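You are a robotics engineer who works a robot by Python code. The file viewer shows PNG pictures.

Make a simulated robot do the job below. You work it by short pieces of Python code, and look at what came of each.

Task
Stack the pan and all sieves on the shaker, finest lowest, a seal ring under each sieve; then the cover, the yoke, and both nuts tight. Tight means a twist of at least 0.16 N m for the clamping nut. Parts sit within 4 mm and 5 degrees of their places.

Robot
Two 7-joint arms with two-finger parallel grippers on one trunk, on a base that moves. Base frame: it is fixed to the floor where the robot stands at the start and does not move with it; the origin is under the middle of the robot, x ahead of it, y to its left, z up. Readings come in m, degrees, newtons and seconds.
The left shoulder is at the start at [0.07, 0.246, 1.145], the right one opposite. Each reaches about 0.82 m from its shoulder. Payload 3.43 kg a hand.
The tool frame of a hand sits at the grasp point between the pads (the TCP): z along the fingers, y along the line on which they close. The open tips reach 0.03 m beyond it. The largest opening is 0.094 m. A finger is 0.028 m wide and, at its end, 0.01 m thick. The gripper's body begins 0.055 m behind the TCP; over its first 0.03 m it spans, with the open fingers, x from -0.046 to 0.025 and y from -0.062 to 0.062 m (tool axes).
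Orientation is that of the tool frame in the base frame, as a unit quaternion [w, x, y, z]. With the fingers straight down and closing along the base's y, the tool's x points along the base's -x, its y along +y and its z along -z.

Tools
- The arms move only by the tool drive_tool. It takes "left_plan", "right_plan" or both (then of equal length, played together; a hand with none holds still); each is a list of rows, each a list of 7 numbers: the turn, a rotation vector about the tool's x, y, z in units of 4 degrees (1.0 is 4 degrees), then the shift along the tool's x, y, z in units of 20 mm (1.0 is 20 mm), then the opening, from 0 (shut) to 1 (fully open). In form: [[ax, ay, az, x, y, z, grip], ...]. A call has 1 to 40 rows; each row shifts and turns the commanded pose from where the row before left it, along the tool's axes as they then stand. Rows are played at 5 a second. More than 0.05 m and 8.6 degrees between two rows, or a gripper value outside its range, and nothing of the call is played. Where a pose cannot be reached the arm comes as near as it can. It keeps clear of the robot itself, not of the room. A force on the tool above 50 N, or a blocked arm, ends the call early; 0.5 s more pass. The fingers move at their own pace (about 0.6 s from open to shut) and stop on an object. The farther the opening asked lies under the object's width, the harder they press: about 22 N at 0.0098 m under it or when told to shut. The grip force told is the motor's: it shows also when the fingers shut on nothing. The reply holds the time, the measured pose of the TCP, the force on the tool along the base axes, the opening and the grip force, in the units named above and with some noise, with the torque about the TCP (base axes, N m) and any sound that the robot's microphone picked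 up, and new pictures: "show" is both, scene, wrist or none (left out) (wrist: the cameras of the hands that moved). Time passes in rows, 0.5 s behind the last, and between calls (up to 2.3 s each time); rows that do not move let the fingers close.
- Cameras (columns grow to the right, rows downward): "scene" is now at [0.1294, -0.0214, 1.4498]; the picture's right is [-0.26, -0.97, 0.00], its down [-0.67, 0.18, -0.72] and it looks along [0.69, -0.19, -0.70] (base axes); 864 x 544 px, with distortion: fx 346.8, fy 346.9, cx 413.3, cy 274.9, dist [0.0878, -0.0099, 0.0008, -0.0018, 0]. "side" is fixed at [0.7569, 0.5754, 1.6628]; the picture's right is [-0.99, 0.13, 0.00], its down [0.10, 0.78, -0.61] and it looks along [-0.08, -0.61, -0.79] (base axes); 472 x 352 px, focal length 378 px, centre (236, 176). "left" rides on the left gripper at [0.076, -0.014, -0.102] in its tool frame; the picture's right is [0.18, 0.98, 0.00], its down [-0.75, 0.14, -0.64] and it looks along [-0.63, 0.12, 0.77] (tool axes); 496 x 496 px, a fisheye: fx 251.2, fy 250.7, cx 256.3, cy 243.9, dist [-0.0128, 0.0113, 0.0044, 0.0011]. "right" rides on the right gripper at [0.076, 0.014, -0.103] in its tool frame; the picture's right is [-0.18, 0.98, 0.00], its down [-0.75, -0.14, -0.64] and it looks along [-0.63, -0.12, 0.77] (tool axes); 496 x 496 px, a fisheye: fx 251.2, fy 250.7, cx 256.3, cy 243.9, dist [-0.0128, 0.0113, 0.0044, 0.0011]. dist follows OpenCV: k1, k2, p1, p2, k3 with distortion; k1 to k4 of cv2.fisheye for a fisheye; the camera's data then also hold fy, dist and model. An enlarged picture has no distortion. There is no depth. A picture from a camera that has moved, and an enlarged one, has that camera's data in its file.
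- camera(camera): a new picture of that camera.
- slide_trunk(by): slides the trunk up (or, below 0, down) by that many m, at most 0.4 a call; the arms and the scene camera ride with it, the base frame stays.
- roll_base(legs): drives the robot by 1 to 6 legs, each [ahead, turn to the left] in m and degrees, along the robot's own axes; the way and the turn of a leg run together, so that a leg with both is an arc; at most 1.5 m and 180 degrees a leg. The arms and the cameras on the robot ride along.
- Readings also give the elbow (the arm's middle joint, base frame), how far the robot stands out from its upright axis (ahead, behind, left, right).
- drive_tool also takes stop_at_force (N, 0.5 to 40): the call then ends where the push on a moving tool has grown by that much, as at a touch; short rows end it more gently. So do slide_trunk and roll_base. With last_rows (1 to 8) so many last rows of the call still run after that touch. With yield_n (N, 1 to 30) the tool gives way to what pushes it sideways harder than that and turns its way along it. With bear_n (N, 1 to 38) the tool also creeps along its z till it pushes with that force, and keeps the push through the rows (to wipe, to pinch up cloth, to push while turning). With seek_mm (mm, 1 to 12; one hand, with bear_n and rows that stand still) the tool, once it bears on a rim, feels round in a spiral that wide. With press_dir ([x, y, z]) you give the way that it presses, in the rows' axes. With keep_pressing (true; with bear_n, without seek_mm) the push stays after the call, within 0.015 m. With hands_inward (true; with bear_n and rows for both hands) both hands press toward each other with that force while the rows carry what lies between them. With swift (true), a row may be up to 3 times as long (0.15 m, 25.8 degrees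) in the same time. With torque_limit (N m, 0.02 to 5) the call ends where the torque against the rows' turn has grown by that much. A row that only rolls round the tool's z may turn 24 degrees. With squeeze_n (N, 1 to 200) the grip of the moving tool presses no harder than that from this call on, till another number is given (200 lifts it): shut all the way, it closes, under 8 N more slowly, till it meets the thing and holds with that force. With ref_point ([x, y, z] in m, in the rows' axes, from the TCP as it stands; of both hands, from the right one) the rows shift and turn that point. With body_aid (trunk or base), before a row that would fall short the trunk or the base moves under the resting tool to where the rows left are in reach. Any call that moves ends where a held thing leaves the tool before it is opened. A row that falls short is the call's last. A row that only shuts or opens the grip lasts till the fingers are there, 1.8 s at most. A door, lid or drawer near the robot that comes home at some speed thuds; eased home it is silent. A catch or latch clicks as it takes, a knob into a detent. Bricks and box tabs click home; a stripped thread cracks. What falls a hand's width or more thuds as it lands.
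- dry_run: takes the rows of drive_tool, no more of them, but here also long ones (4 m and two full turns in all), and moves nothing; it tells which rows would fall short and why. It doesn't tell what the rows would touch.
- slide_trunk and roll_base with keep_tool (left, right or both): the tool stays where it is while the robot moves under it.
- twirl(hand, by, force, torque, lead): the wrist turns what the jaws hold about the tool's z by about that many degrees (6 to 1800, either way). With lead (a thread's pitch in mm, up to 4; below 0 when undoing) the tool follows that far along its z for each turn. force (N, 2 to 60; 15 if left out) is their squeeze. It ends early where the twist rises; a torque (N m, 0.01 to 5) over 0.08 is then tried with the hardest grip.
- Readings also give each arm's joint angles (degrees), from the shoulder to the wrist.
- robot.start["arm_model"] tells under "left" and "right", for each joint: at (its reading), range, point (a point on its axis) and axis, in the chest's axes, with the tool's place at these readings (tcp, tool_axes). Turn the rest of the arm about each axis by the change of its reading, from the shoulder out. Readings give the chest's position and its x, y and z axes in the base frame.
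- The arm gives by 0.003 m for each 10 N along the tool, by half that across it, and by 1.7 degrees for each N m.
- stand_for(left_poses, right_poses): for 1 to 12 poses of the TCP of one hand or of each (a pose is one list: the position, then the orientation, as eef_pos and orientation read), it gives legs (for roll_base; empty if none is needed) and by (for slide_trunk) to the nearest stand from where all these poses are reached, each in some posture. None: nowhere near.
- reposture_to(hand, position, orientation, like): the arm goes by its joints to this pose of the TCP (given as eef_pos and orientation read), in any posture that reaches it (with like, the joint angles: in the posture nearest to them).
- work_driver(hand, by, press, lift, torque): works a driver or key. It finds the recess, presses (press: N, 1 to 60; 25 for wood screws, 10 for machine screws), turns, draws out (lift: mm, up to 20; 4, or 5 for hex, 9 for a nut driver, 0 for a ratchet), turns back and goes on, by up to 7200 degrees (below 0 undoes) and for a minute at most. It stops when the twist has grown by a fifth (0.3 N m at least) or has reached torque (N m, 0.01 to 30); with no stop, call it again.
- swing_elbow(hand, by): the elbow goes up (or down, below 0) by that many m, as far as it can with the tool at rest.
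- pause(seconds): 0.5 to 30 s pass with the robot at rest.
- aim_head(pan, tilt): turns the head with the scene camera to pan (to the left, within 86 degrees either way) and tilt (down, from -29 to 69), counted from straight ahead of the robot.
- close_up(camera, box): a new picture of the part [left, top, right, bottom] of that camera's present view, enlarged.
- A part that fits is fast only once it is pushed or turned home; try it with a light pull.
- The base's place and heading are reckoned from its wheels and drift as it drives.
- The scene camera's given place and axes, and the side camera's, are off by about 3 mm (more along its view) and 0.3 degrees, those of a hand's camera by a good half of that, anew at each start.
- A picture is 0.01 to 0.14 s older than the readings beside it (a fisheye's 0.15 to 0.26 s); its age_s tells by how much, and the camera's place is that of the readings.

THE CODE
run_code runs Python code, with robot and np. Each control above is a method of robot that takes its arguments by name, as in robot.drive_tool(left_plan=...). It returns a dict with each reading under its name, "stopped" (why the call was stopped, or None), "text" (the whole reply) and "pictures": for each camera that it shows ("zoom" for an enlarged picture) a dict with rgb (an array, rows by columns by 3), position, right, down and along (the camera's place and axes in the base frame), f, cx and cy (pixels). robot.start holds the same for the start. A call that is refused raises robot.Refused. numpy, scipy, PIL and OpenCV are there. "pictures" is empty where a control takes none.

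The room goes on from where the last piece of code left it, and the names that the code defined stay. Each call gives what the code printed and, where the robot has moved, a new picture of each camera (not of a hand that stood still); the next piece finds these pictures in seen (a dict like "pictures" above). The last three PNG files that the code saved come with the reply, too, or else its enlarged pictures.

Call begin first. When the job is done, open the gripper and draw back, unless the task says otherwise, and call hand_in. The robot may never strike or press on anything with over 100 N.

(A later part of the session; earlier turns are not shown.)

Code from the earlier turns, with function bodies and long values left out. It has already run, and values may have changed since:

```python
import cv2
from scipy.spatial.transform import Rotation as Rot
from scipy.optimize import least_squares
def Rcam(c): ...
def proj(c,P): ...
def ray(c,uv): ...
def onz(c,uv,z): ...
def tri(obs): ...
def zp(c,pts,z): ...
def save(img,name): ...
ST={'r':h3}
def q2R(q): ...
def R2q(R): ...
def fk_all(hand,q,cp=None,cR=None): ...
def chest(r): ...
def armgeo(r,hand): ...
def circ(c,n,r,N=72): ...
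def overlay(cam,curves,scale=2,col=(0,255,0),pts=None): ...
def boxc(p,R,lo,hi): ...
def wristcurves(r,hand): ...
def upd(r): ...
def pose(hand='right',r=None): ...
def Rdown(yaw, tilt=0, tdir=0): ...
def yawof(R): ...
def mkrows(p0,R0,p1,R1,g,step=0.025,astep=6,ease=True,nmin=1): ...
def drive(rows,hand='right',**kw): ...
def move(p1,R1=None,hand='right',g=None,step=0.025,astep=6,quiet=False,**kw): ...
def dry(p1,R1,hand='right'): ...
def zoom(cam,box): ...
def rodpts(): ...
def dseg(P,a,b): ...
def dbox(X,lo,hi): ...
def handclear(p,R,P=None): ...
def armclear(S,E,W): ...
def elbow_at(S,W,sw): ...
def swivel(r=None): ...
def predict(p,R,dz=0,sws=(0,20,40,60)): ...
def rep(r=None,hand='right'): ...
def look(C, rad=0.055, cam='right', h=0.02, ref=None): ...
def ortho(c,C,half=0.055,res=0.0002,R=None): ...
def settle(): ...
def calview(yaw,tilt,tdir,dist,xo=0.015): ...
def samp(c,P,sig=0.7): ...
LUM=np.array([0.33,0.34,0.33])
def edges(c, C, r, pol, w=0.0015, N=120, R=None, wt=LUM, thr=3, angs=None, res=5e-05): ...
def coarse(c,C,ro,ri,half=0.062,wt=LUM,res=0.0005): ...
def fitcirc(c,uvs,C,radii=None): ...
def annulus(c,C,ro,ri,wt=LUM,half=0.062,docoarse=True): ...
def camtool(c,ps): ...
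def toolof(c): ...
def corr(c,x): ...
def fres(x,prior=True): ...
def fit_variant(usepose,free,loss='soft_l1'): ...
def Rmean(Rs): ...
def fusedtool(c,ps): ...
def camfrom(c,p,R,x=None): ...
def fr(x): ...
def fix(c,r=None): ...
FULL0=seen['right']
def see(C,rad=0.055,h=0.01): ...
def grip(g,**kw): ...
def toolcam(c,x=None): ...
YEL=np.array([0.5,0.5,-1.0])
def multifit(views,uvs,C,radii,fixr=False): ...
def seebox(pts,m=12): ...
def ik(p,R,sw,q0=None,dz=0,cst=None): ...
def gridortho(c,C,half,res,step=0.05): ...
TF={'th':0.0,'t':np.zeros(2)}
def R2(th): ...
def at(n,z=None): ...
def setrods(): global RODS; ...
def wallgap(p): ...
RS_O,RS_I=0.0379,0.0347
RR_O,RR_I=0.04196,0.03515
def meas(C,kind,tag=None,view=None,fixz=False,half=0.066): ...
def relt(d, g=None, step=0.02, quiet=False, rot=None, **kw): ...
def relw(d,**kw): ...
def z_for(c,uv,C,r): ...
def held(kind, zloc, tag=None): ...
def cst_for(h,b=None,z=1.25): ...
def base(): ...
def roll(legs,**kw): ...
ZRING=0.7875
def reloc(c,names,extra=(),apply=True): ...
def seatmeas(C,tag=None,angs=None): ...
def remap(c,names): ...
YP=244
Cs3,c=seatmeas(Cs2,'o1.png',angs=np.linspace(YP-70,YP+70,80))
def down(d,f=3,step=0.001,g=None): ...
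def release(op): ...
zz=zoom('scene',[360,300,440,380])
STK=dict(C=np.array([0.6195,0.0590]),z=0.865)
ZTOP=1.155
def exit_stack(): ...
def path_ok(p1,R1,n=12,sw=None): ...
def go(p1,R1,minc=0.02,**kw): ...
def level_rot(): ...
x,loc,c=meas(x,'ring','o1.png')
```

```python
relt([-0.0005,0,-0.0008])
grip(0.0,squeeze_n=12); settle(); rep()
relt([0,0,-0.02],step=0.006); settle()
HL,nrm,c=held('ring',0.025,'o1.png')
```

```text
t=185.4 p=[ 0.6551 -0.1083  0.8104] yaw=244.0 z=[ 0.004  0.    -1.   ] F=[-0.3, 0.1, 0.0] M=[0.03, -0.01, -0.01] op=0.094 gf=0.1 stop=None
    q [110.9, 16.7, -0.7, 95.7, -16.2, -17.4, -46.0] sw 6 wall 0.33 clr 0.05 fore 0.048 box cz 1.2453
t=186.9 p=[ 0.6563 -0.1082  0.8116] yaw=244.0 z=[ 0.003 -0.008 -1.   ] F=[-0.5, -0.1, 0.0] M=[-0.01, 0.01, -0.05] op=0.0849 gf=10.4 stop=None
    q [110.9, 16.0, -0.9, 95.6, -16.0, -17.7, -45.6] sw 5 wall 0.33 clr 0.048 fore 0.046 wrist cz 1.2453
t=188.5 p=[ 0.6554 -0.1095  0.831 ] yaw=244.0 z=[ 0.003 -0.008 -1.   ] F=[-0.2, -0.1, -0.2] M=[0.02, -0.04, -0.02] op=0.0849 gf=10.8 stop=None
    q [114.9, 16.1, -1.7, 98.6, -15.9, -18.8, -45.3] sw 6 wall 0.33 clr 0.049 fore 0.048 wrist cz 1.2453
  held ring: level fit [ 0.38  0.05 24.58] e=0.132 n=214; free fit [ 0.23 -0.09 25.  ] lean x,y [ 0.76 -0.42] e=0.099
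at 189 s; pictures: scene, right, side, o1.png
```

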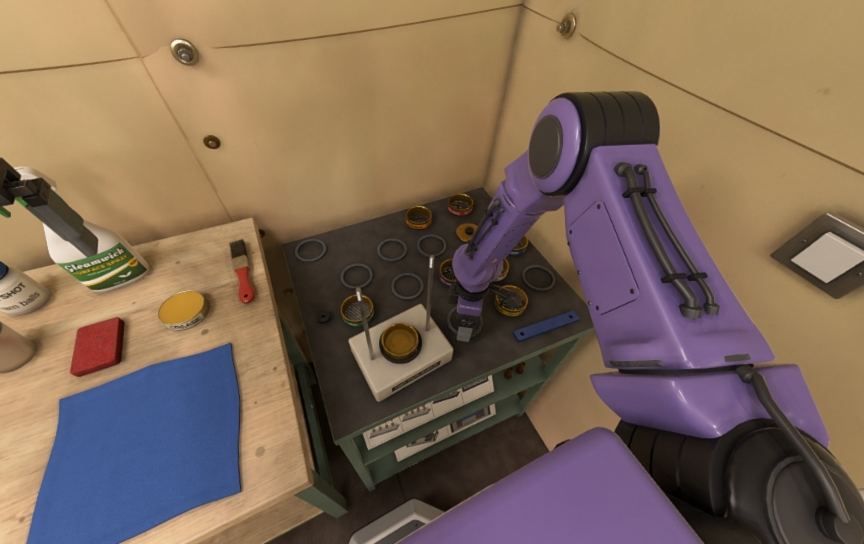

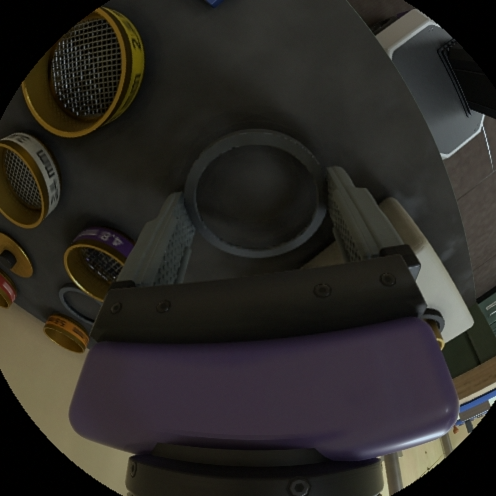

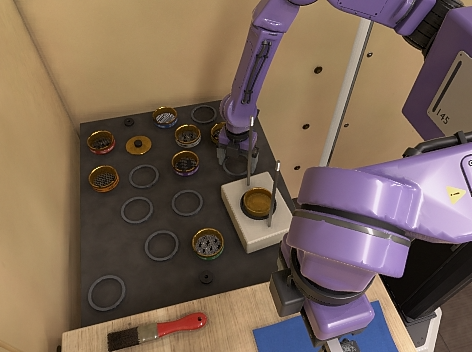

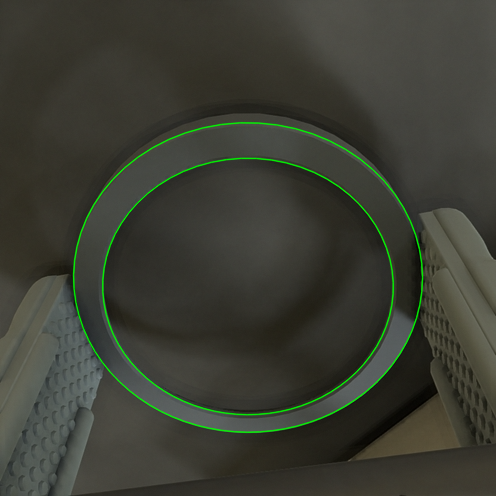

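```python
HELD={'kind':None}
def occl(c,uv,m=0.0012):
    # true where the ray meets the held part or the fingers
    if len(uv)==0: return np.zeros(0,bool)
    p,R=c['tool']; o=R.T@(c['position']-p); d=ray(c,uv)@R; out=np.zeros(len(uv),bool); op=ST['r']['right_opening']
    for z in np.linspace(-0.03,0.031,25):
        X=o+d*((z-o[2])/d[:,2])[:,None]
        out|=(np.abs(X[:,0])<0.014+m)&(np.abs(X[:,1])>op/2-m-(0.002 if z<0.005 else 0))&(np.abs(X[:,1])<op/2+0.016+m)
    if HELD['kind']:
        L=HELD['loc']; secs={'ring':[(0,0.006,0.035,0.042)],'sieve':[(0,0.023,0,0.038),(0.023,0.032,0,0.034)],'cover':[(0,0.003,0,0.038),(0.003,0.008,0,0.034)]}[HELD['kind']]
        for z0,z1,r0,r1 in secs:
            for z in np.linspace(L[2]+z0,L[2]+z1,7):
                X=o+d*((z-o[2])/d[:,2])[:,None]; rr=np.hypot(X[:,0]-L[0],X[:,1]-L[1]); out|=(rr>r0-m)&(rr<r1+m)
    return out
def target(C,kind,tag=None,w0=0.004,view=None,fixz=None):
    ro,ri,wt=(RR_O,RR_I,LUM) if kind=='ring' else (RS_O,RS_I,YEL)
    c=view or see(C,ro+0.014,0.0); x=np.array(C,float)
    for w in (w0,0.0015,0.0008):
        uo,_=edges(c,x,ro,-1,w,N=240,wt=wt); uo=uo[~occl(c,uo)]; us=[uo]
        if kind=='ring':
            ui,_=edges(c,x,ri,+1,w,N=240,wt=wt); ui=ui[~occl(c,ui)]; us.append(ui)
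        def f(y):
            out=[]
            for uv,r in zip(us,(ro,ri)):
                if len(uv): P=onz(c,uv,y[2]); out.append((np.hypot(P[:,0]-y[0],P[:,1]-y[1])-r)*1000)
            return np.concatenate(out)
        sz=0.0002 if (w>0.002 or fixz) else 0.002
        s=least_squares(lambda y:np.r_[f(y),0.15*(y[2]-C[2])/sz*np.ones(8)],x,loss='cauchy',f_scale=0.2 if w<0.002 else 0.5,x_scale=0.001); x=s.x
    res=f(x); p,R=c['tool']; loc=R.T@(x-p)
    print(f'  target {kind}: C={x} e={np.median(np.abs(res)):.3f} n={len(res)} in={np.sum(np.abs(res)<0.25)} tool={(loc*1000).round(2)}')
    if tag:
        im=overlay(c,[circ(x,[0,0,1],ro)]+([circ(x,[0,0,1],ri)] if kind=='ring' else []),scale=1.6)
        for uv in us:
            for q in uv: cv2.circle(im,(int((q[0]+.5)*1.6),int((q[1]+.5)*1.6)),1,(255,0,0),-1)
        save(im,tag)
    return x,loc,c
HELD.update(kind='ring',loc=HL)
p,R=pose(); go(np.r_[p[:2],ZTOP],Rdown(244))
go(np.r_[STK['C'],ZTOP],Rdown(YP)); settle()
x,loc,c=target(np.r_[STK['C'],STK['z']],'sieve',w0=0.006,fixz=True)
move(np.r_[x[:2],STK['z']+0.031+0.030],Rdown(YP),stop_at_force=5); settle()
x,loc,c=target(np.r_[STK['C'],STK['z']],'sieve','o1.png')
HL,nrm,c=held('ring',HL[2],'o2.png')
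```

```text
path (0.048, 0.04, 0.285)
t=192.6 p=[ 0.6566 -0.1089  1.1569] yaw=244.0 z=[-0.002  0.003 -1.   ] F=[0.7, -0.2, 0.0] M=[0.0, -0.01, -0.01] op=0.0849 gf=10.3 stop=None
    q [166.9, 15.6, -5.5, 110.0, 1.4, -65.9, -36.2] sw 15 wall 0.32 clr 0.243 fore 0.071 fing cz 1.2453
  path (0.026, 0.221, 0.277)
t=194.9 p=[0.6178 0.0581 1.1535] yaw=244.0 z=[-0.002  0.003 -1.   ] F=[0.8, 0.2, 0.1] M=[-0.01, -0.02, -0.01] op=0.0849 gf=10.2 stop=None
    q [165.1, 1.1, 14.4, 112.4, 11.3, -62.7, -20.5] sw 5 wall 0.41 clr 0.229 fore 0.042 fing cz 1.2453
  target sieve: C=[0.6185 0.0584 0.8728] e=0.047 n=160 in=160 tool=[  0.14  -1.38 280.35]
t=205.4 p=[0.6177 0.0588 0.9261] yaw=244.0 z=[ 0.004 -0.002 -1.   ] F=[-0.1, 0.0, -0.3] M=[0.01, 0.02, 0.03] op=0.0849 gf=9.9 stop=None
    q [132.2, -7.1, 10.0, 110.4, -1.6, -24.7, -29.1] sw 3 wall 0.45 clr 0.041 fore 0.014 wrist cz 1.2453
  target sieve: C=[0.619  0.0589 0.8658] e=0.048 n=156 in=156 tool=[ 0.14 -0.75 59.94]
  held ring: level fit [-2.99  6.34 24.89] e=0.393 n=104; free fit [-3.01  6.34 24.68] lean x,y [-0.7   0.24] e=0.390
at 206 s; pictures: scene, right, side, o1.png, o2.png
```

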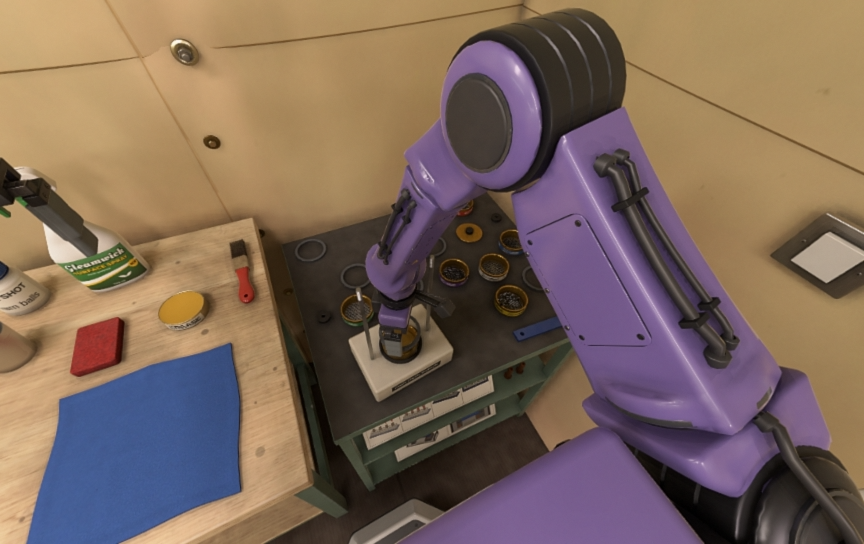

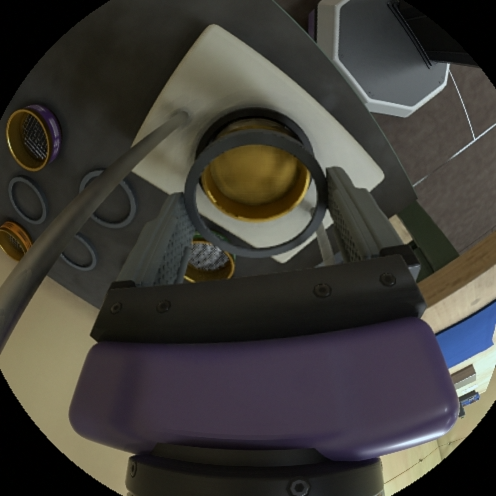

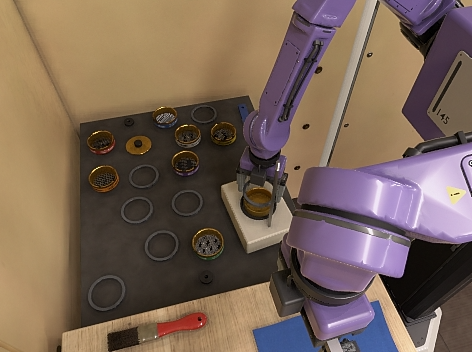

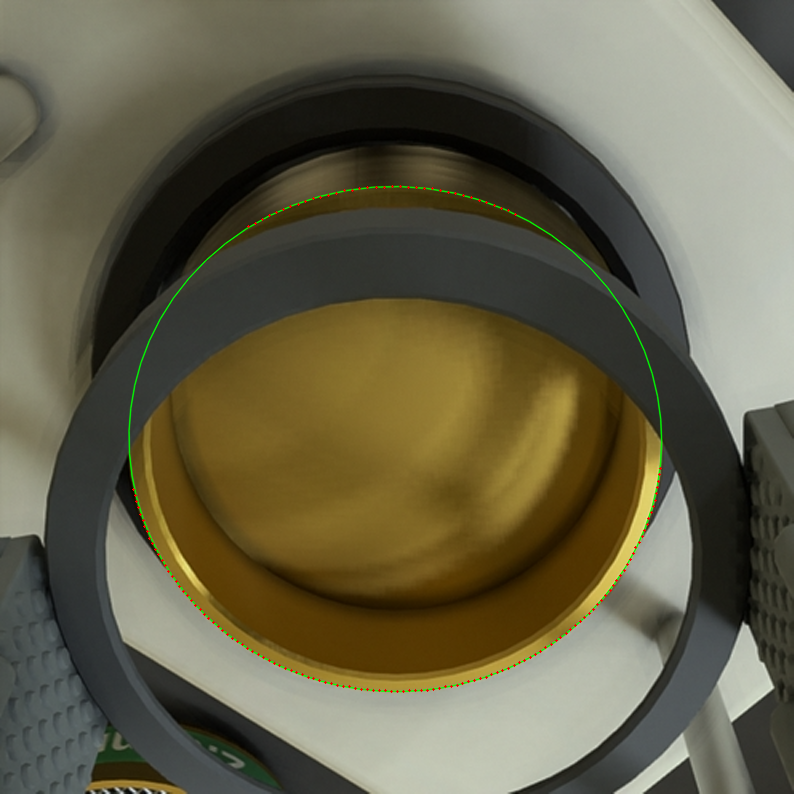

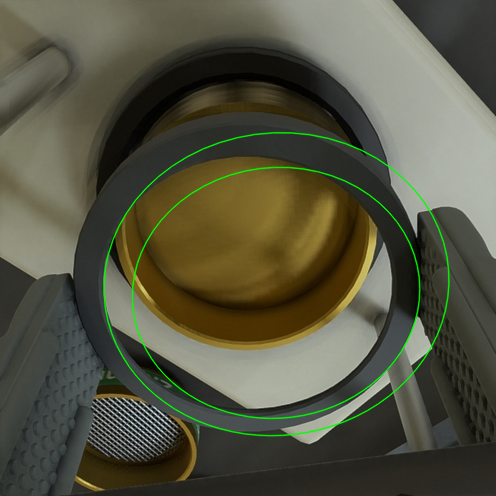

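```python
def edges_abs(c,C,r,w,angs,R=None,res=0.00005,thr=4):
    R=np.eye(3) if R is None else R
    t=np.radians(angs); s=np.arange(-w-0.0005,w+0.0005,res); D=np.c_[np.cos(t),np.sin(t),0*t]@R.T
    P=np.array(C)+D[:,None,:]*(r+s)[None,:,None]; v,ok,uv=samp(c,P.reshape(-1,3)); v=v.reshape(len(t),-1,3); ok=ok.reshape(len(t),-1)
    k=4; g=np.zeros(v.shape[:2]); g[:,k:-k]=np.linalg.norm(v[:,2*k:]-v[:,:-2*k],axis=2); g[:,np.abs(s)>w]=0
    j=g.argmax(1); good=(g.max(1)>thr)&ok.all(1)&(np.abs(s[j])<w-1.5*res)
    return proj(c,(np.array(C)+D*(r+s[j])[:,None])[good]) if good.any() else np.zeros((0,2))
def heldring(L0,tag=None):
    Rv=Rdown(180); ref=camfrom(FULL0,np.zeros(3),Rv); x=Rv@L0
    c=camfrom(look(x,0.05,h=0,ref=ref),np.zeros(3),Rv)
    for w in (0.0015,0.0007):
        ui=edges_abs(c,x,RR_I,w,np.linspace(180-55,180+55,90)); uo=edges_abs(c,x,RR_O,w,np.linspace(-62,62,100))
        x,e=multifit([c],[[uo,ui]],x,[RR_O,RR_I],fixr=True)
    loc=Rv.T@x; print(f'  held ring (silhouette) {(loc*1000).round(2)} e={e:.3f} n={len(uo)},{len(ui)}')
    if tag: save(overlay(c,[circ(x,[0,0,1],RR_O),circ(x,[0,0,1],RR_I)],scale=1.6),tag)
    return loc
HL=heldring(HELD['loc'],'o2.png')
relt([loc[0]-HL[0],loc[1]-HL[1],loc[2]-HL[2]-0.006-0.011],stop_at_force=4); settle()
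x,loc,c=target(x,'sieve','o1.png',w0=0.003)
print('err',(loc-HL)*1000)
```

```text
held ring (silhouette) [ 0.51 -0.01 24.14] e=0.053 n=90,88
t=207.2 p=[0.6202 0.0608 0.9075] yaw=244.0 z=[ 0.004 -0.002 -1.   ] F=[0.0, 0.0, -0.4] M=[0.0, 0.03, 0.0] op=0.0849 gf=10.4 stop=None
    q [128.9, -7.6, 9.3, 108.7, -2.2, -22.8, -29.5] sw 2 wall 0.45 clr 0.03 fore 0.009 wrist cz 1.2453
  target sieve: C=[0.6197 0.0591 0.8655] e=0.022 n=101 in=101 tool=[ 1.02  0.38 41.9 ]
err [ 0.5129  0.3873 17.7618]
at 208 s; pictures: scene, right, side, o2.png, o1.png
```

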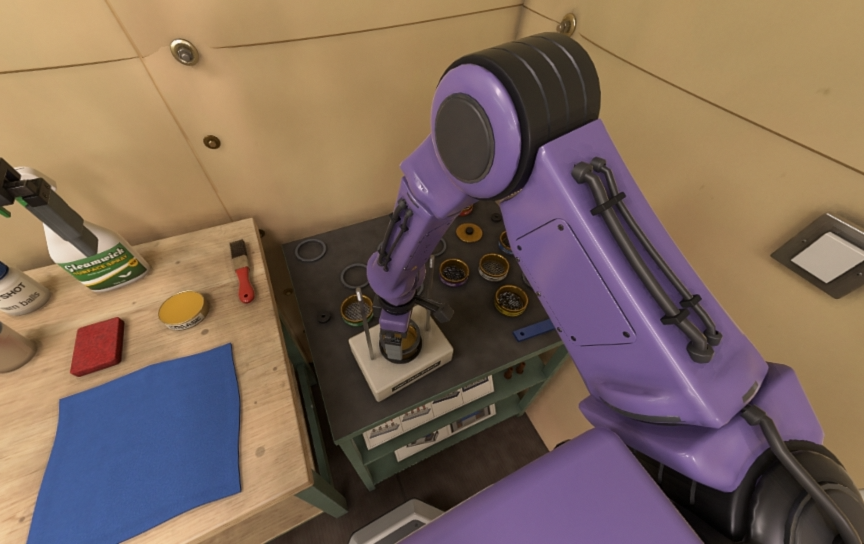

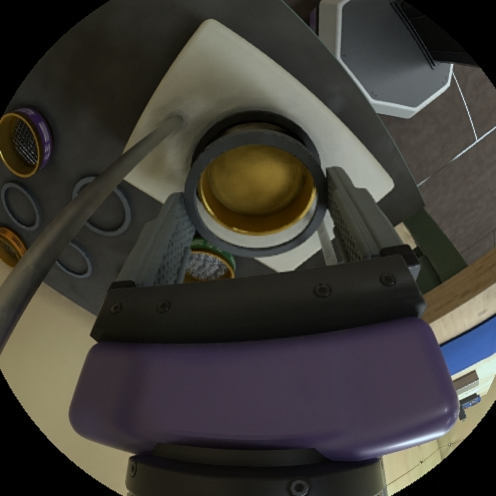

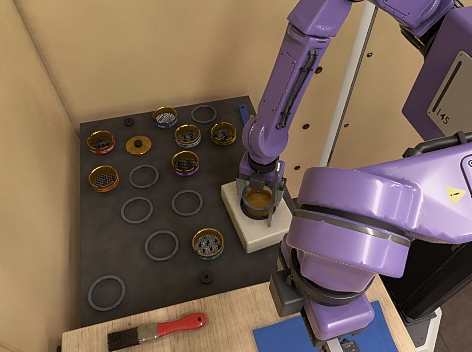

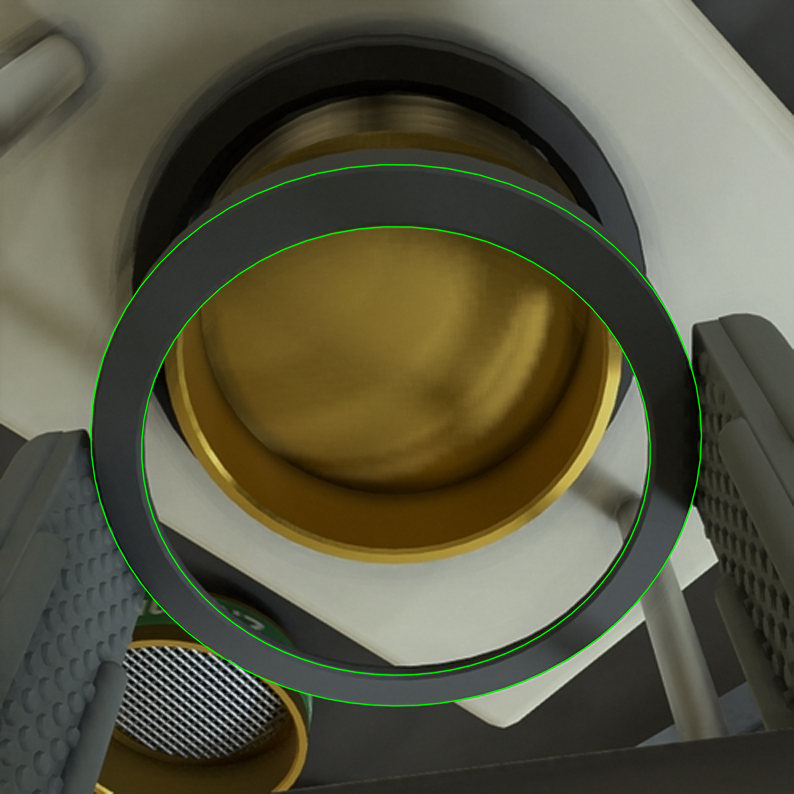

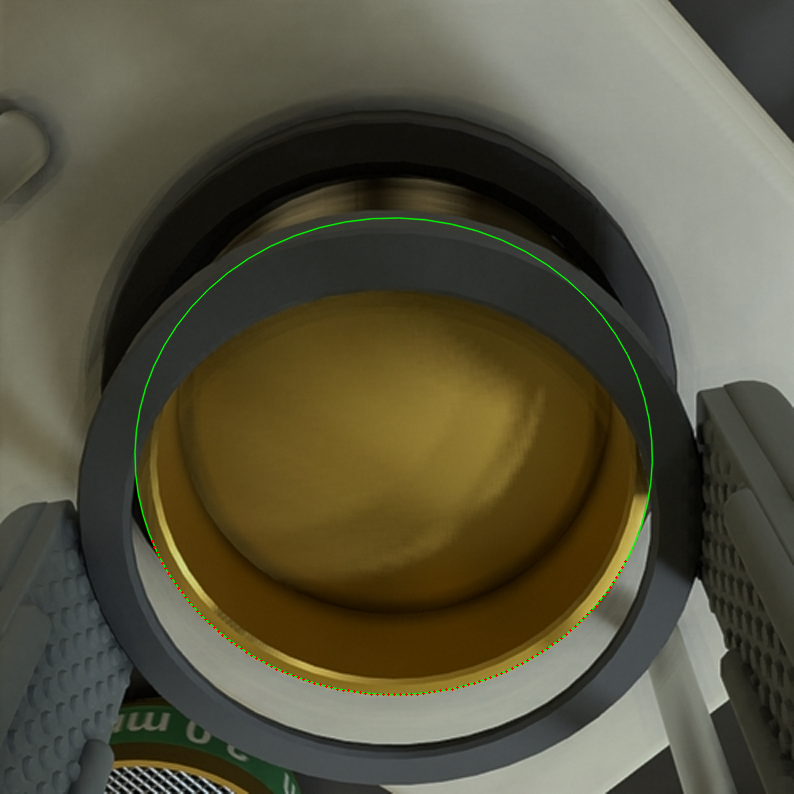

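```python
e=loc-HL
relt([e[0],e[1],0.005],stop_at_force=4); settle()
x,loc,c=target(x,'sieve',w0=0.0025); e=loc-HL; print('err',e*1000)
if np.hypot(e[0],e[1])>0.0004: relt([e[0],e[1],0.001])
down(0.012,f=2.5,step=0.0007); settle(); rep()
HL2=heldring(HL,'o1.png')
```

```text
t=208.5 p=[0.6196 0.0598 0.9026] yaw=244.0 z=[ 0.004 -0.002 -1.   ] F=[0.2, 0.3, 0.4] M=[-0.02, 0.01, 0.02] op=0.0849 gf=9.9 stop=None
    q [127.9, -7.8, 9.2, 108.1, -2.4, -22.4, -29.6] sw 3 wall 0.45 clr 0.027 fore 0.01 wrist cz 1.2453
  target sieve: C=[0.6192 0.0588 0.8654] e=0.049 n=71 in=71 tool=[ 0.84  0.38 37.14]
err [ 0.3306  0.3917 13.0041]
t=209.5 p=[0.62   0.0585 0.9021] yaw=244.0 z=[ 0.004 -0.002 -1.   ] F=[0.6, -0.1, 0.1] M=[-0.02, 0.02, -0.01] op=0.0849 gf=10.3 stop=None
    q [127.8, -7.8, 9.1, 108.2, -2.5, -22.0, -29.7] sw 3 wall 0.45 clr 0.026 fore 0.012 wrist cz 1.2453
t=212.4 p=[0.6185 0.0584 0.8957] yaw=243.9 z=[ 0.013 -0.001 -1.   ] F=[-0.5, 0.0, 0.0] M=[-0.04, -0.03, 0.0] op=0.0849 gf=10.2 stop=stopped in row 12 (right hand): the force on the tool changed by as much as was asked; the commanded pose now lies on the row's line, as far along as the tool got
    q [126.8, -8.2, 8.9, 108.1, -2.8, -20.8, -29.7] sw 2 wall 0.45 clr 0.024 fore 0.011 wrist cz 1.2452
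    TEXT: ["stopped in row 12 (right hand): the force on the tool changed by as much as was asked; the commanded pose now lies on the row's line, as far along as the tool got"]
t=213.0 p=[0.6189 0.0584 0.8958] yaw=244.1 z=[ 0.002  0.001 -1.   ] F=[0.5, 0.5, 1.5] M=[-0.02, -0.04, 0.01] op=0.0849 gf=10.3 stop=None
    q [126.7, -7.7, 8.9, 107.7, -2.7, -21.5, -29.8] sw 3 wall 0.45 clr 0.023 fore 0.012 wrist cz 1.2453
  held ring (silhouette) [ 1.05  0.07 22.93] e=0.108 n=97,89
at 213 s; pictures: scene, right, side, o1.png
```

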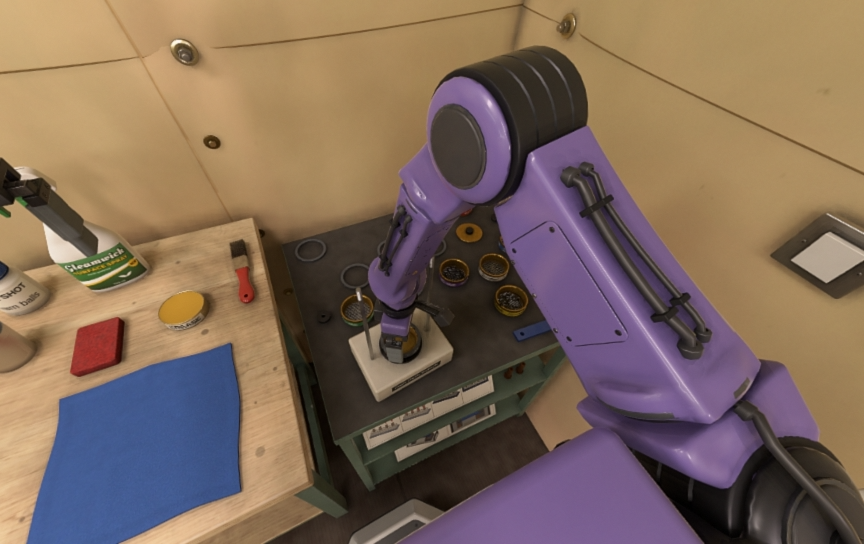

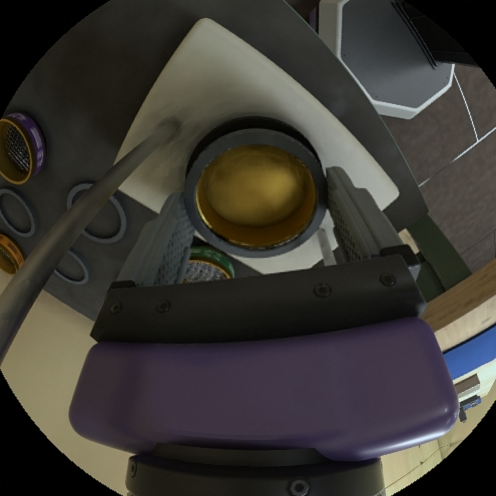

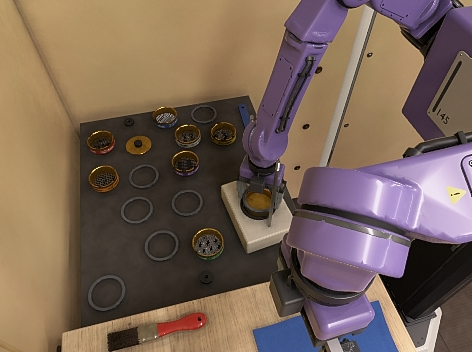

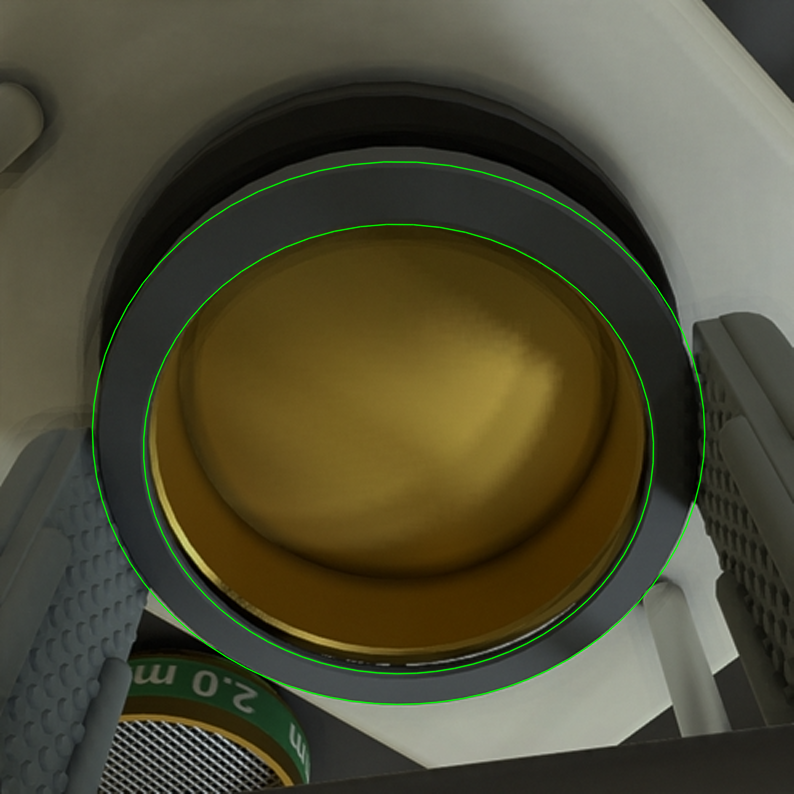

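```python
release(0.094); HELD['kind']=None
relt([0,0,-0.035],step=0.008); settle()
def ringontop(C,tag=None,view=None):
    c=view or see(C,0.056,0.012); x=np.array(C,float); p,R=c['tool']; a0=np.degrees(np.arctan2(*(c['position']-x)[[1,0]]))
    for w in (0.0025,0.0007):
        ui=edges_abs(c,x,RR_I,w,np.linspace(a0-55,a0+55,90)); uo=edges_abs(c,x,RR_O,w,np.linspace(a0+180-62,a0+180+62,100))
        x,e=multifit([c],[[uo,ui]],x,[RR_O,RR_I],fixr=True)
    print(f'  ring on top: {x} e={e:.3f} n={len(uo)},{len(ui)} tool={(R.T@(x-p)*1000).round(2)}')
    # floor of the part below
    if tag: save(overlay(c,[circ(x,[0,0,1],RR_O),circ(x-[0,0,0.006],[0,0,1],0.0343)],scale=2),tag)
    return x,c
xr,c=ringontop(np.r_[x[:2],x[2]+0.006],'o1.png')
save(ortho(c,xr-[0,0,0.006],0.05,0.0001),'o3.png')
zz=zoom('scene',[360,295,440,375]); save(zz,'o2.png')
```

```text
t=213.9 p=[0.619  0.0584 0.8957] yaw=244.1 z=[ 0.002  0.001 -1.   ] F=[-0.3, 0.0, -0.5] M=[0.0, -0.03, -0.02] op=0.094 gf=0.1 stop=None
    q [126.6, -7.7, 8.9, 107.7, -2.7, -21.5, -29.8] sw 3 wall 0.45 clr 0.022 fore 0.012 wrist cz 1.2453
t=215.9 p=[0.6183 0.0578 0.931 ] yaw=244.1 z=[ 0.002  0.001 -1.   ] F=[0.0, -0.3, -0.3] M=[0.02, 0.02, -0.04] op=0.094 gf=0.2 stop=None
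    q [133.1, -6.5, 10.2, 110.8, -1.7, -25.5, -28.8] sw 3 wall 0.45 clr 0.044 fore 0.015 box cz 1.2453
  ring on top: [0.6193 0.0572 0.8723] e=0.207 n=98,87 tool=[ 0.81 -0.61 58.82]
at 217 s; pictures: scene, right, side, o1.png, o3.png, o2.png
```

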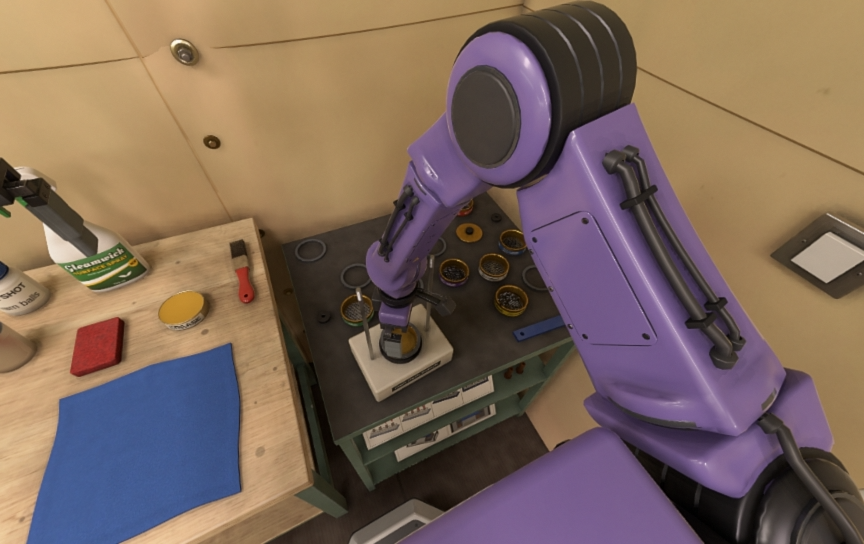

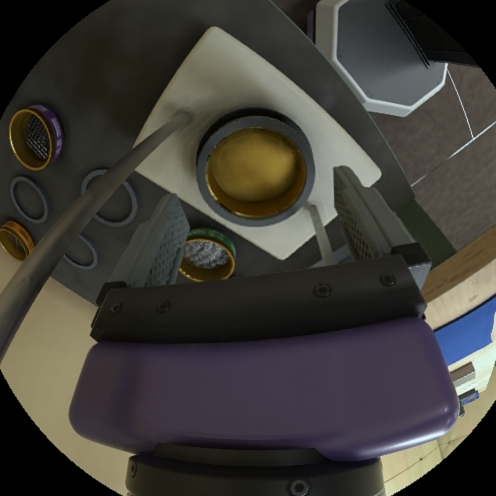

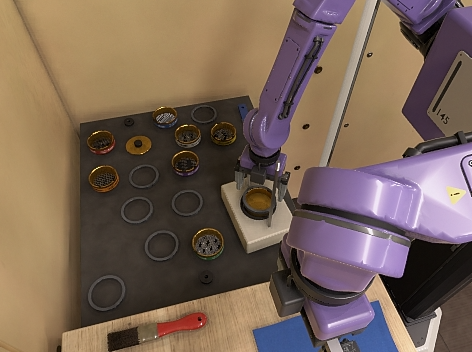

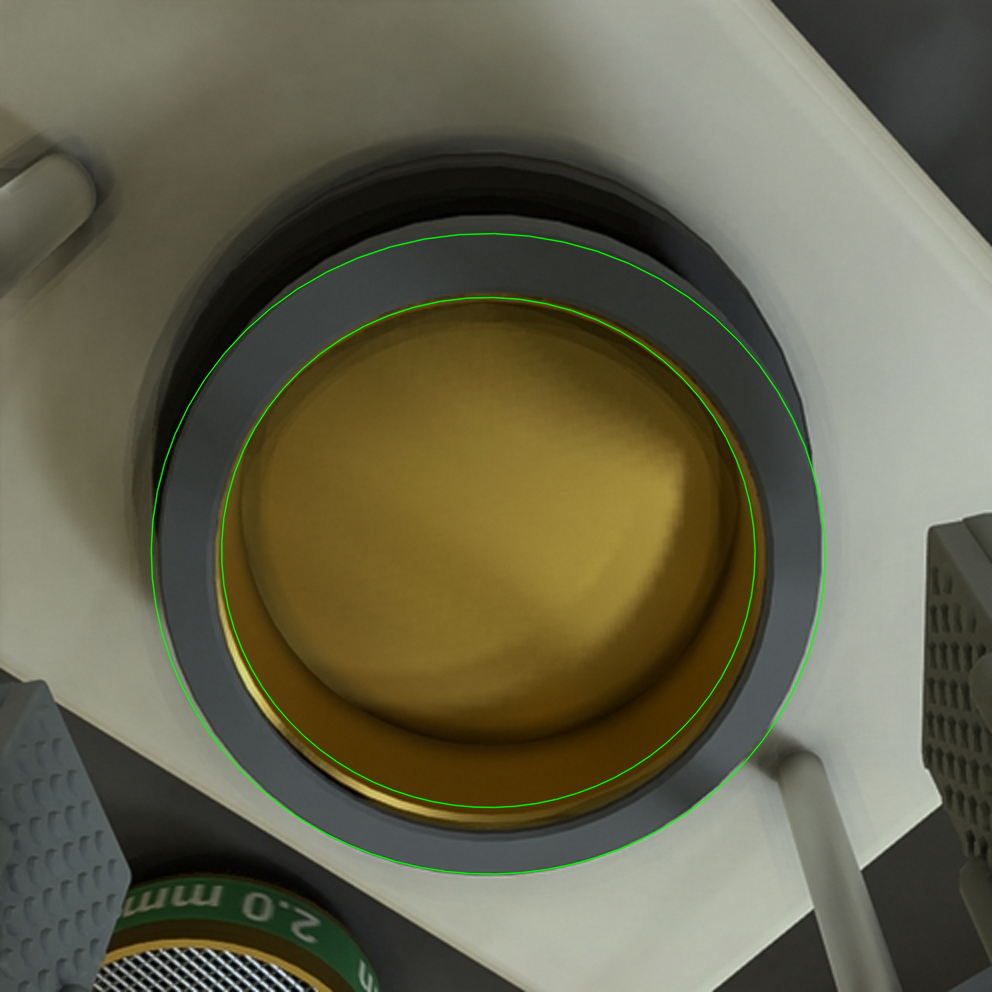

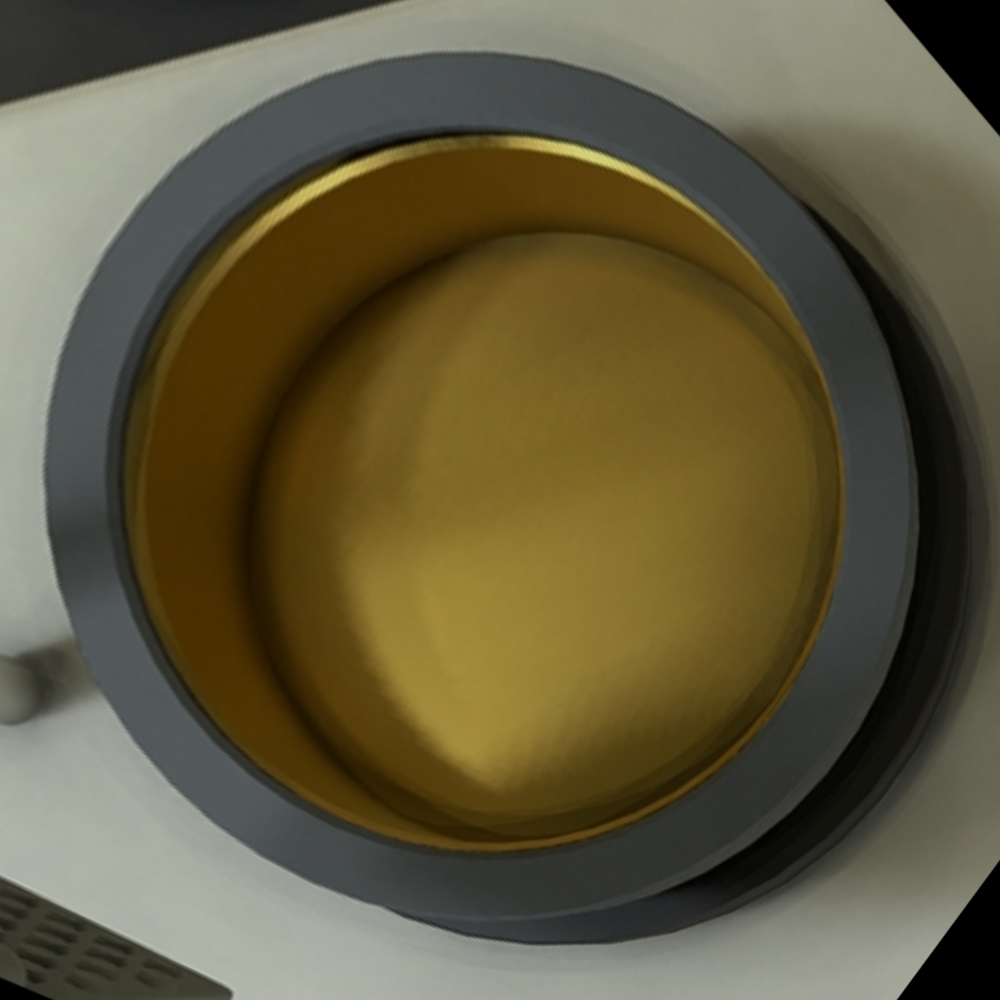

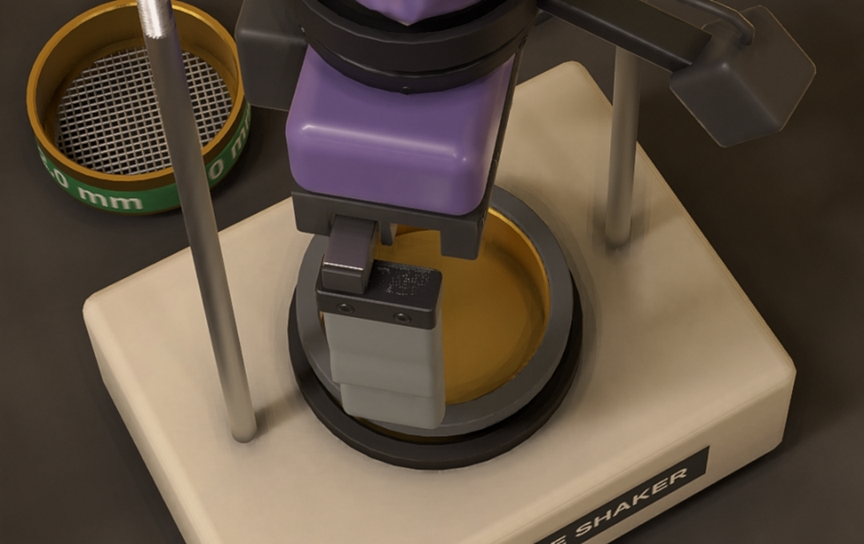

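```python
GRY=np.array([-0.5,-0.5,1.0])
def planefit(c,us,rs,x0,dzs=None):
    dzs=dzs or [0]*len(us)
    def f(y):
        nn=Rot.from_rotvec([y[3],y[4],0]).as_matrix()[:,2]; out=[]
        for uv,r,dz in zip(us,rs,dzs):
            if len(uv)==0: continue
            c0=y[:3]+nn*dz; d=ray(c,uv); t=((c0-c['position'])@nn)/(d@nn); P=c['position']+d*t[:,None]
            out.append((np.linalg.norm(P-c0,axis=1)-r)*1000)
        return np.concatenate(out)
    s=least_squares(f,np.r_[x0,0,0],loss='cauchy',f_scale=0.1,x_scale=[.001,.001,.001,.01,.01])
    return s.x[:3],np.degrees(Rot.from_rotvec([s.x[3],s.x[4],0]).as_matrix()[:2,2]),np.median(np.abs(s.fun))
def ringontop(C,tag=None,view=None):
    c=view or see(C,0.056,0.012); x=np.array(C,float); p,R=c['tool']; a0=np.degrees(np.arctan2(*(c['position']-x)[[1,0]]))
    for w in (0.0025,0.001,0.0006):
        ui,_=edges(c,x,RR_I,+1,w,angs=np.linspace(a0-60,a0+60,90),wt=GRY); uo=edges_abs(c,x,RR_O,w,np.linspace(a0+180-100,a0+180+100,150))
        ui=ui[~occl(c,ui)]; uo=uo[~occl(c,uo)]
        x,e=multifit([c],[[uo,ui]],x,[RR_O,RR_I],fixr=True)
    xf,ln,ef=planefit(c,[uo,ui],[RR_O,RR_I],x)
    print(f'  ring on top: {x} e={e:.3f} n={len(uo)},{len(ui)} tool={(R.T@(x-p)*1000).round(2)}; free {xf} lean {ln.round(2)} e={ef:.3f}')
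    if tag: save(overlay(c,[circ(x,[0,0,1],RR_O),circ(x,[0,0,1],RR_I)],scale=2),tag)
    return x,c
xr,c=ringontop(np.r_[x[:2],0.869],'o1.png',view=c)
```

```text
ring on top: [0.6186 0.0565 0.8731] e=0.212 n=75,85 tool=[ 1.71 -0.32 58.01]; free [0.6191 0.0575 0.8698] lean [-2.83 -2.48] e=0.035
at 217 s; pictures: o1.png
```

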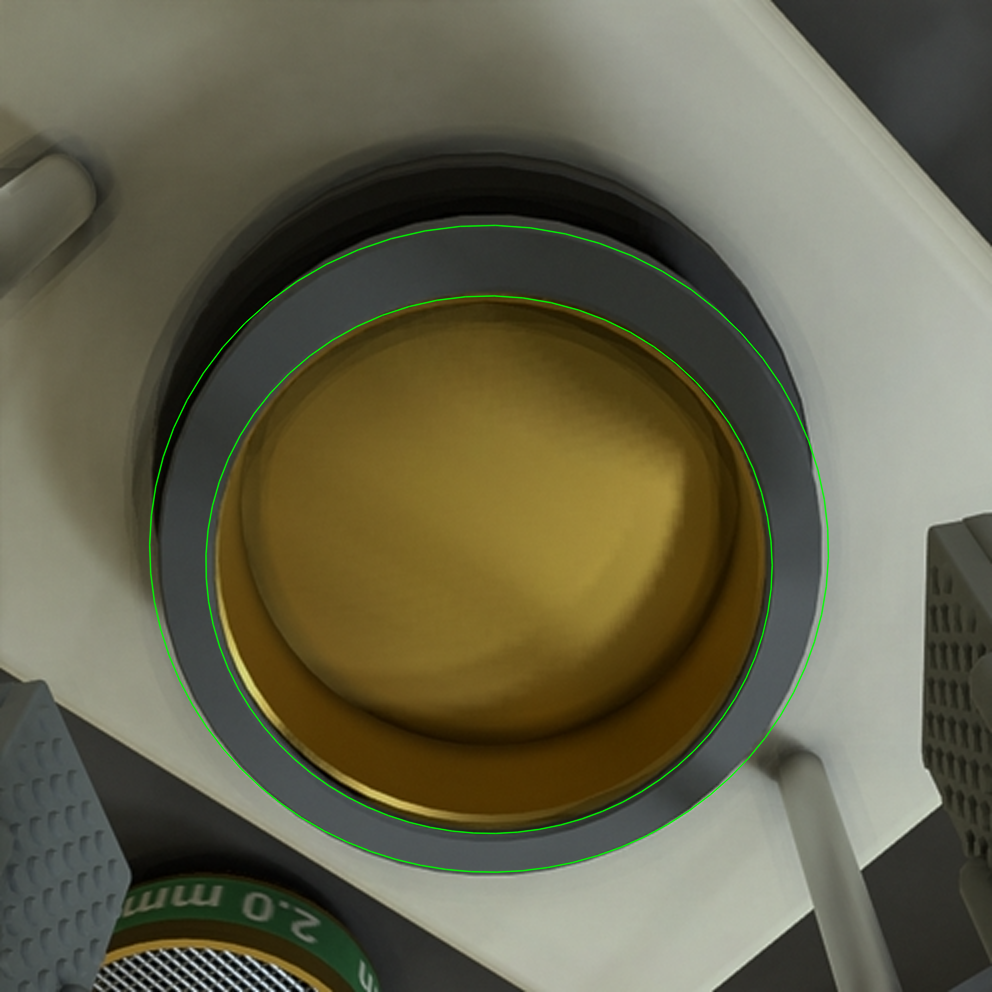

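```python
RL=Rdown(119,70,-61); camL=np.array([0.47,0.33,0.965]); pL=camL-RL@np.array([0.076,-0.014,-0.102]); print(pL,RL)
p,R=pose('left'); print(p,yawof(R))
pm=pL+[0.02,0.10,0.16]
print(dry(pm,RL,'left'))
r=move(pm,RL,hand='left',quiet=True); print(r['text'])
```

```text
[0.5413 0.2302 1.0015] [[-0.1658  0.8746  0.4556]
 [ 0.2991  0.4848 -0.8219]
 [-0.9397  0.     -0.342 ]]
[0.6459 0.46   1.2441] -170.35835476597546
every row is in reach
time_s: 220.8
left_eef_pos: [0.5604, 0.3313, 1.162]
left_orientation: [0.495, 0.417, 0.704, -0.291]
left_contact_force: [0.6, 0.1, 0.3]
left_moment: [-0.01, 0.01, -0.02]
left_opening: 0.0939
left_gripper_force: 0.0
left_joint angles: [134.9, 76.2, 39.3, 132.5, -18.4, -23.3, -62.3]
left_elbow: [0.2072, 0.6839, 1.2889]
right_eef_pos: [0.6185, 0.0579, 0.9308]
right_orientation: [0.001, -0.531, 0.848, 0.0]
right_contact_force: [-0.6, 0.2, -1.7]
right_moment: [0.0, -0.04, -0.02]
right_opening: 0.094
right_gripper_force: 0.1
right_joint angles: [133.0, -6.5, 10.2, 110.8, -1.7, -25.4, -28.8]
right_elbow: [0.4834, -0.0122, 1.42]
left joints allow a turn about the tool's z of: [130.0, -300.0]
trunk travel left (down, up): [-0.825, 0.015]
robot x, y, heading: [0.1505, 0.1436, 9.5]
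stands out: [0.506, 0.272, 0.597, 0.309]
chest position: [0.15, 0.1429, 1.2453]
chest axes: [[0.9861, 0.1663, -0.0001], [-0.1663, 0.9861, -0.0001], [0.0001, 0.0002, 1.0]]
head pan, tilt: [-25.1, 52.1]
at 221 s; pictures: scene, left, side
```

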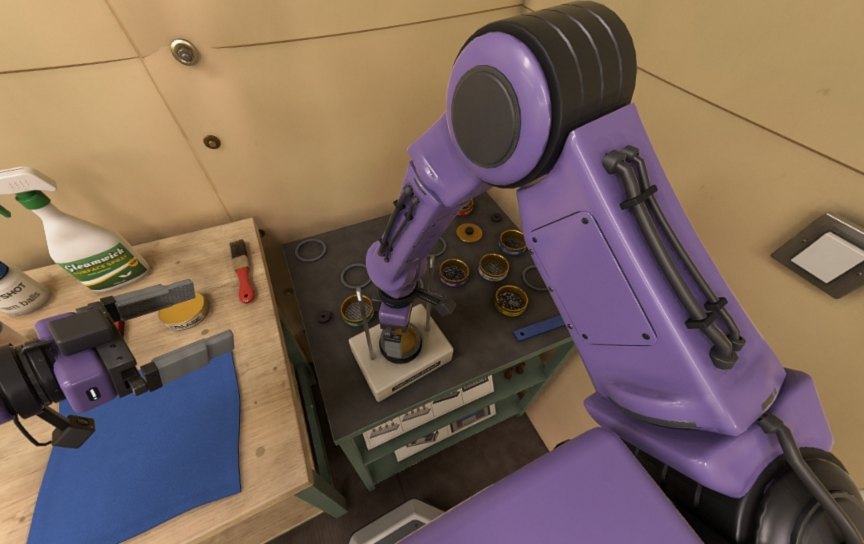

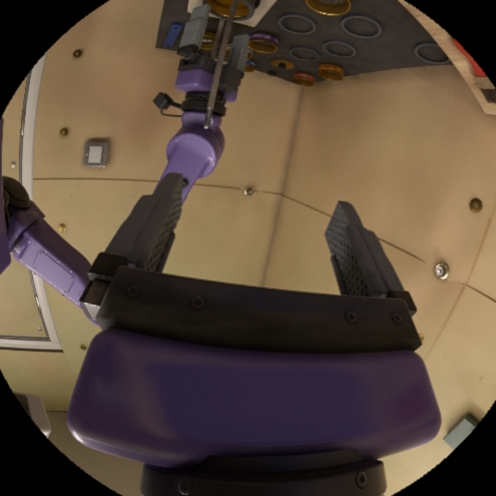

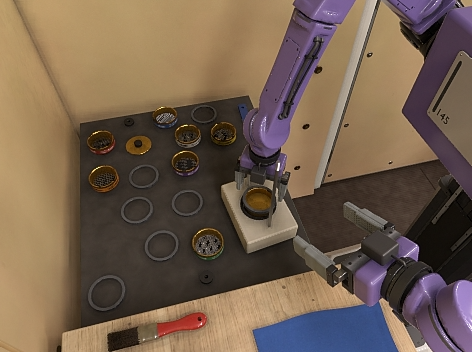

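```python
RL=Rdown(119,64,-61); camL=np.array([0.47,0.33,0.968]); pL=camL-RL@np.array([0.076,-0.014,-0.102]); print(pL)
print(dry(pL,RL,'left'))
r=move(pL,RL,hand='left',quiet=True,stop_at_force=5); print(r['stopped'],r['left_eef_pos'],r['left_elbow'],r['left_joint angles']); settle()
def sideview(C,half=0.055,hz=0.03,tag=None,out=1000,cam='left'):
    full=robot.camera(camera=cam)['pictures'][cam]; C=np.array(C,float)
    d=C-full['position']; dist=np.linalg.norm(d); a=d/dist; rt=np.cross(a,[0,0,1.]); rt/=np.linalg.norm(rt); dn=np.cross(a,rt)
    cor=np.array([C+rt*sx*half+dn*sy*hz for sx in (-1,1) for sy in (-1,1)]); uv=proj(full,cor); H,W=full['rgb'].shape[:2]
    lo=np.maximum(uv.min(0)-2,0); hi=np.minimum(uv.max(0)+2,[W,H]); z=zoom(cam,[lo[0],lo[1],hi[0],hi[1]])
    w=out; h=int(out*hz/half); f=dist/half*w/2
    v=dict(position=z['position'],right=rt,down=dn,along=a,f=f,cx=(w-1)/2,cy=(h-1)/2)
    U,V=np.meshgrid(np.arange(w),np.arange(h)); P=z['position']+ray(v,np.c_[U.ravel(),V.ravel()]); m=proj(z,P).astype(np.float32)
    v['rgb']=cv2.remap(np.ascontiguousarray(z['rgb']).astype(np.uint8),m[:,0].reshape(h,w),m[:,1].reshape(h,w),cv2.INTER_CUBIC)
    if tag: save(v,tag)
    return v
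v=sideview(np.r_[STK['C'],0.862],tag='o1.png')
```

```text
[0.5428 0.2275 0.9916]
every row is in reach
None [0.5431, 0.2261, 0.989] [0.3364, 0.6434, 1.233] [91.7, 52.4, 54.6, 127.6, -28.5, 10.1, -83.7]
at 230 s; pictures: scene, left, side, o1.png
```

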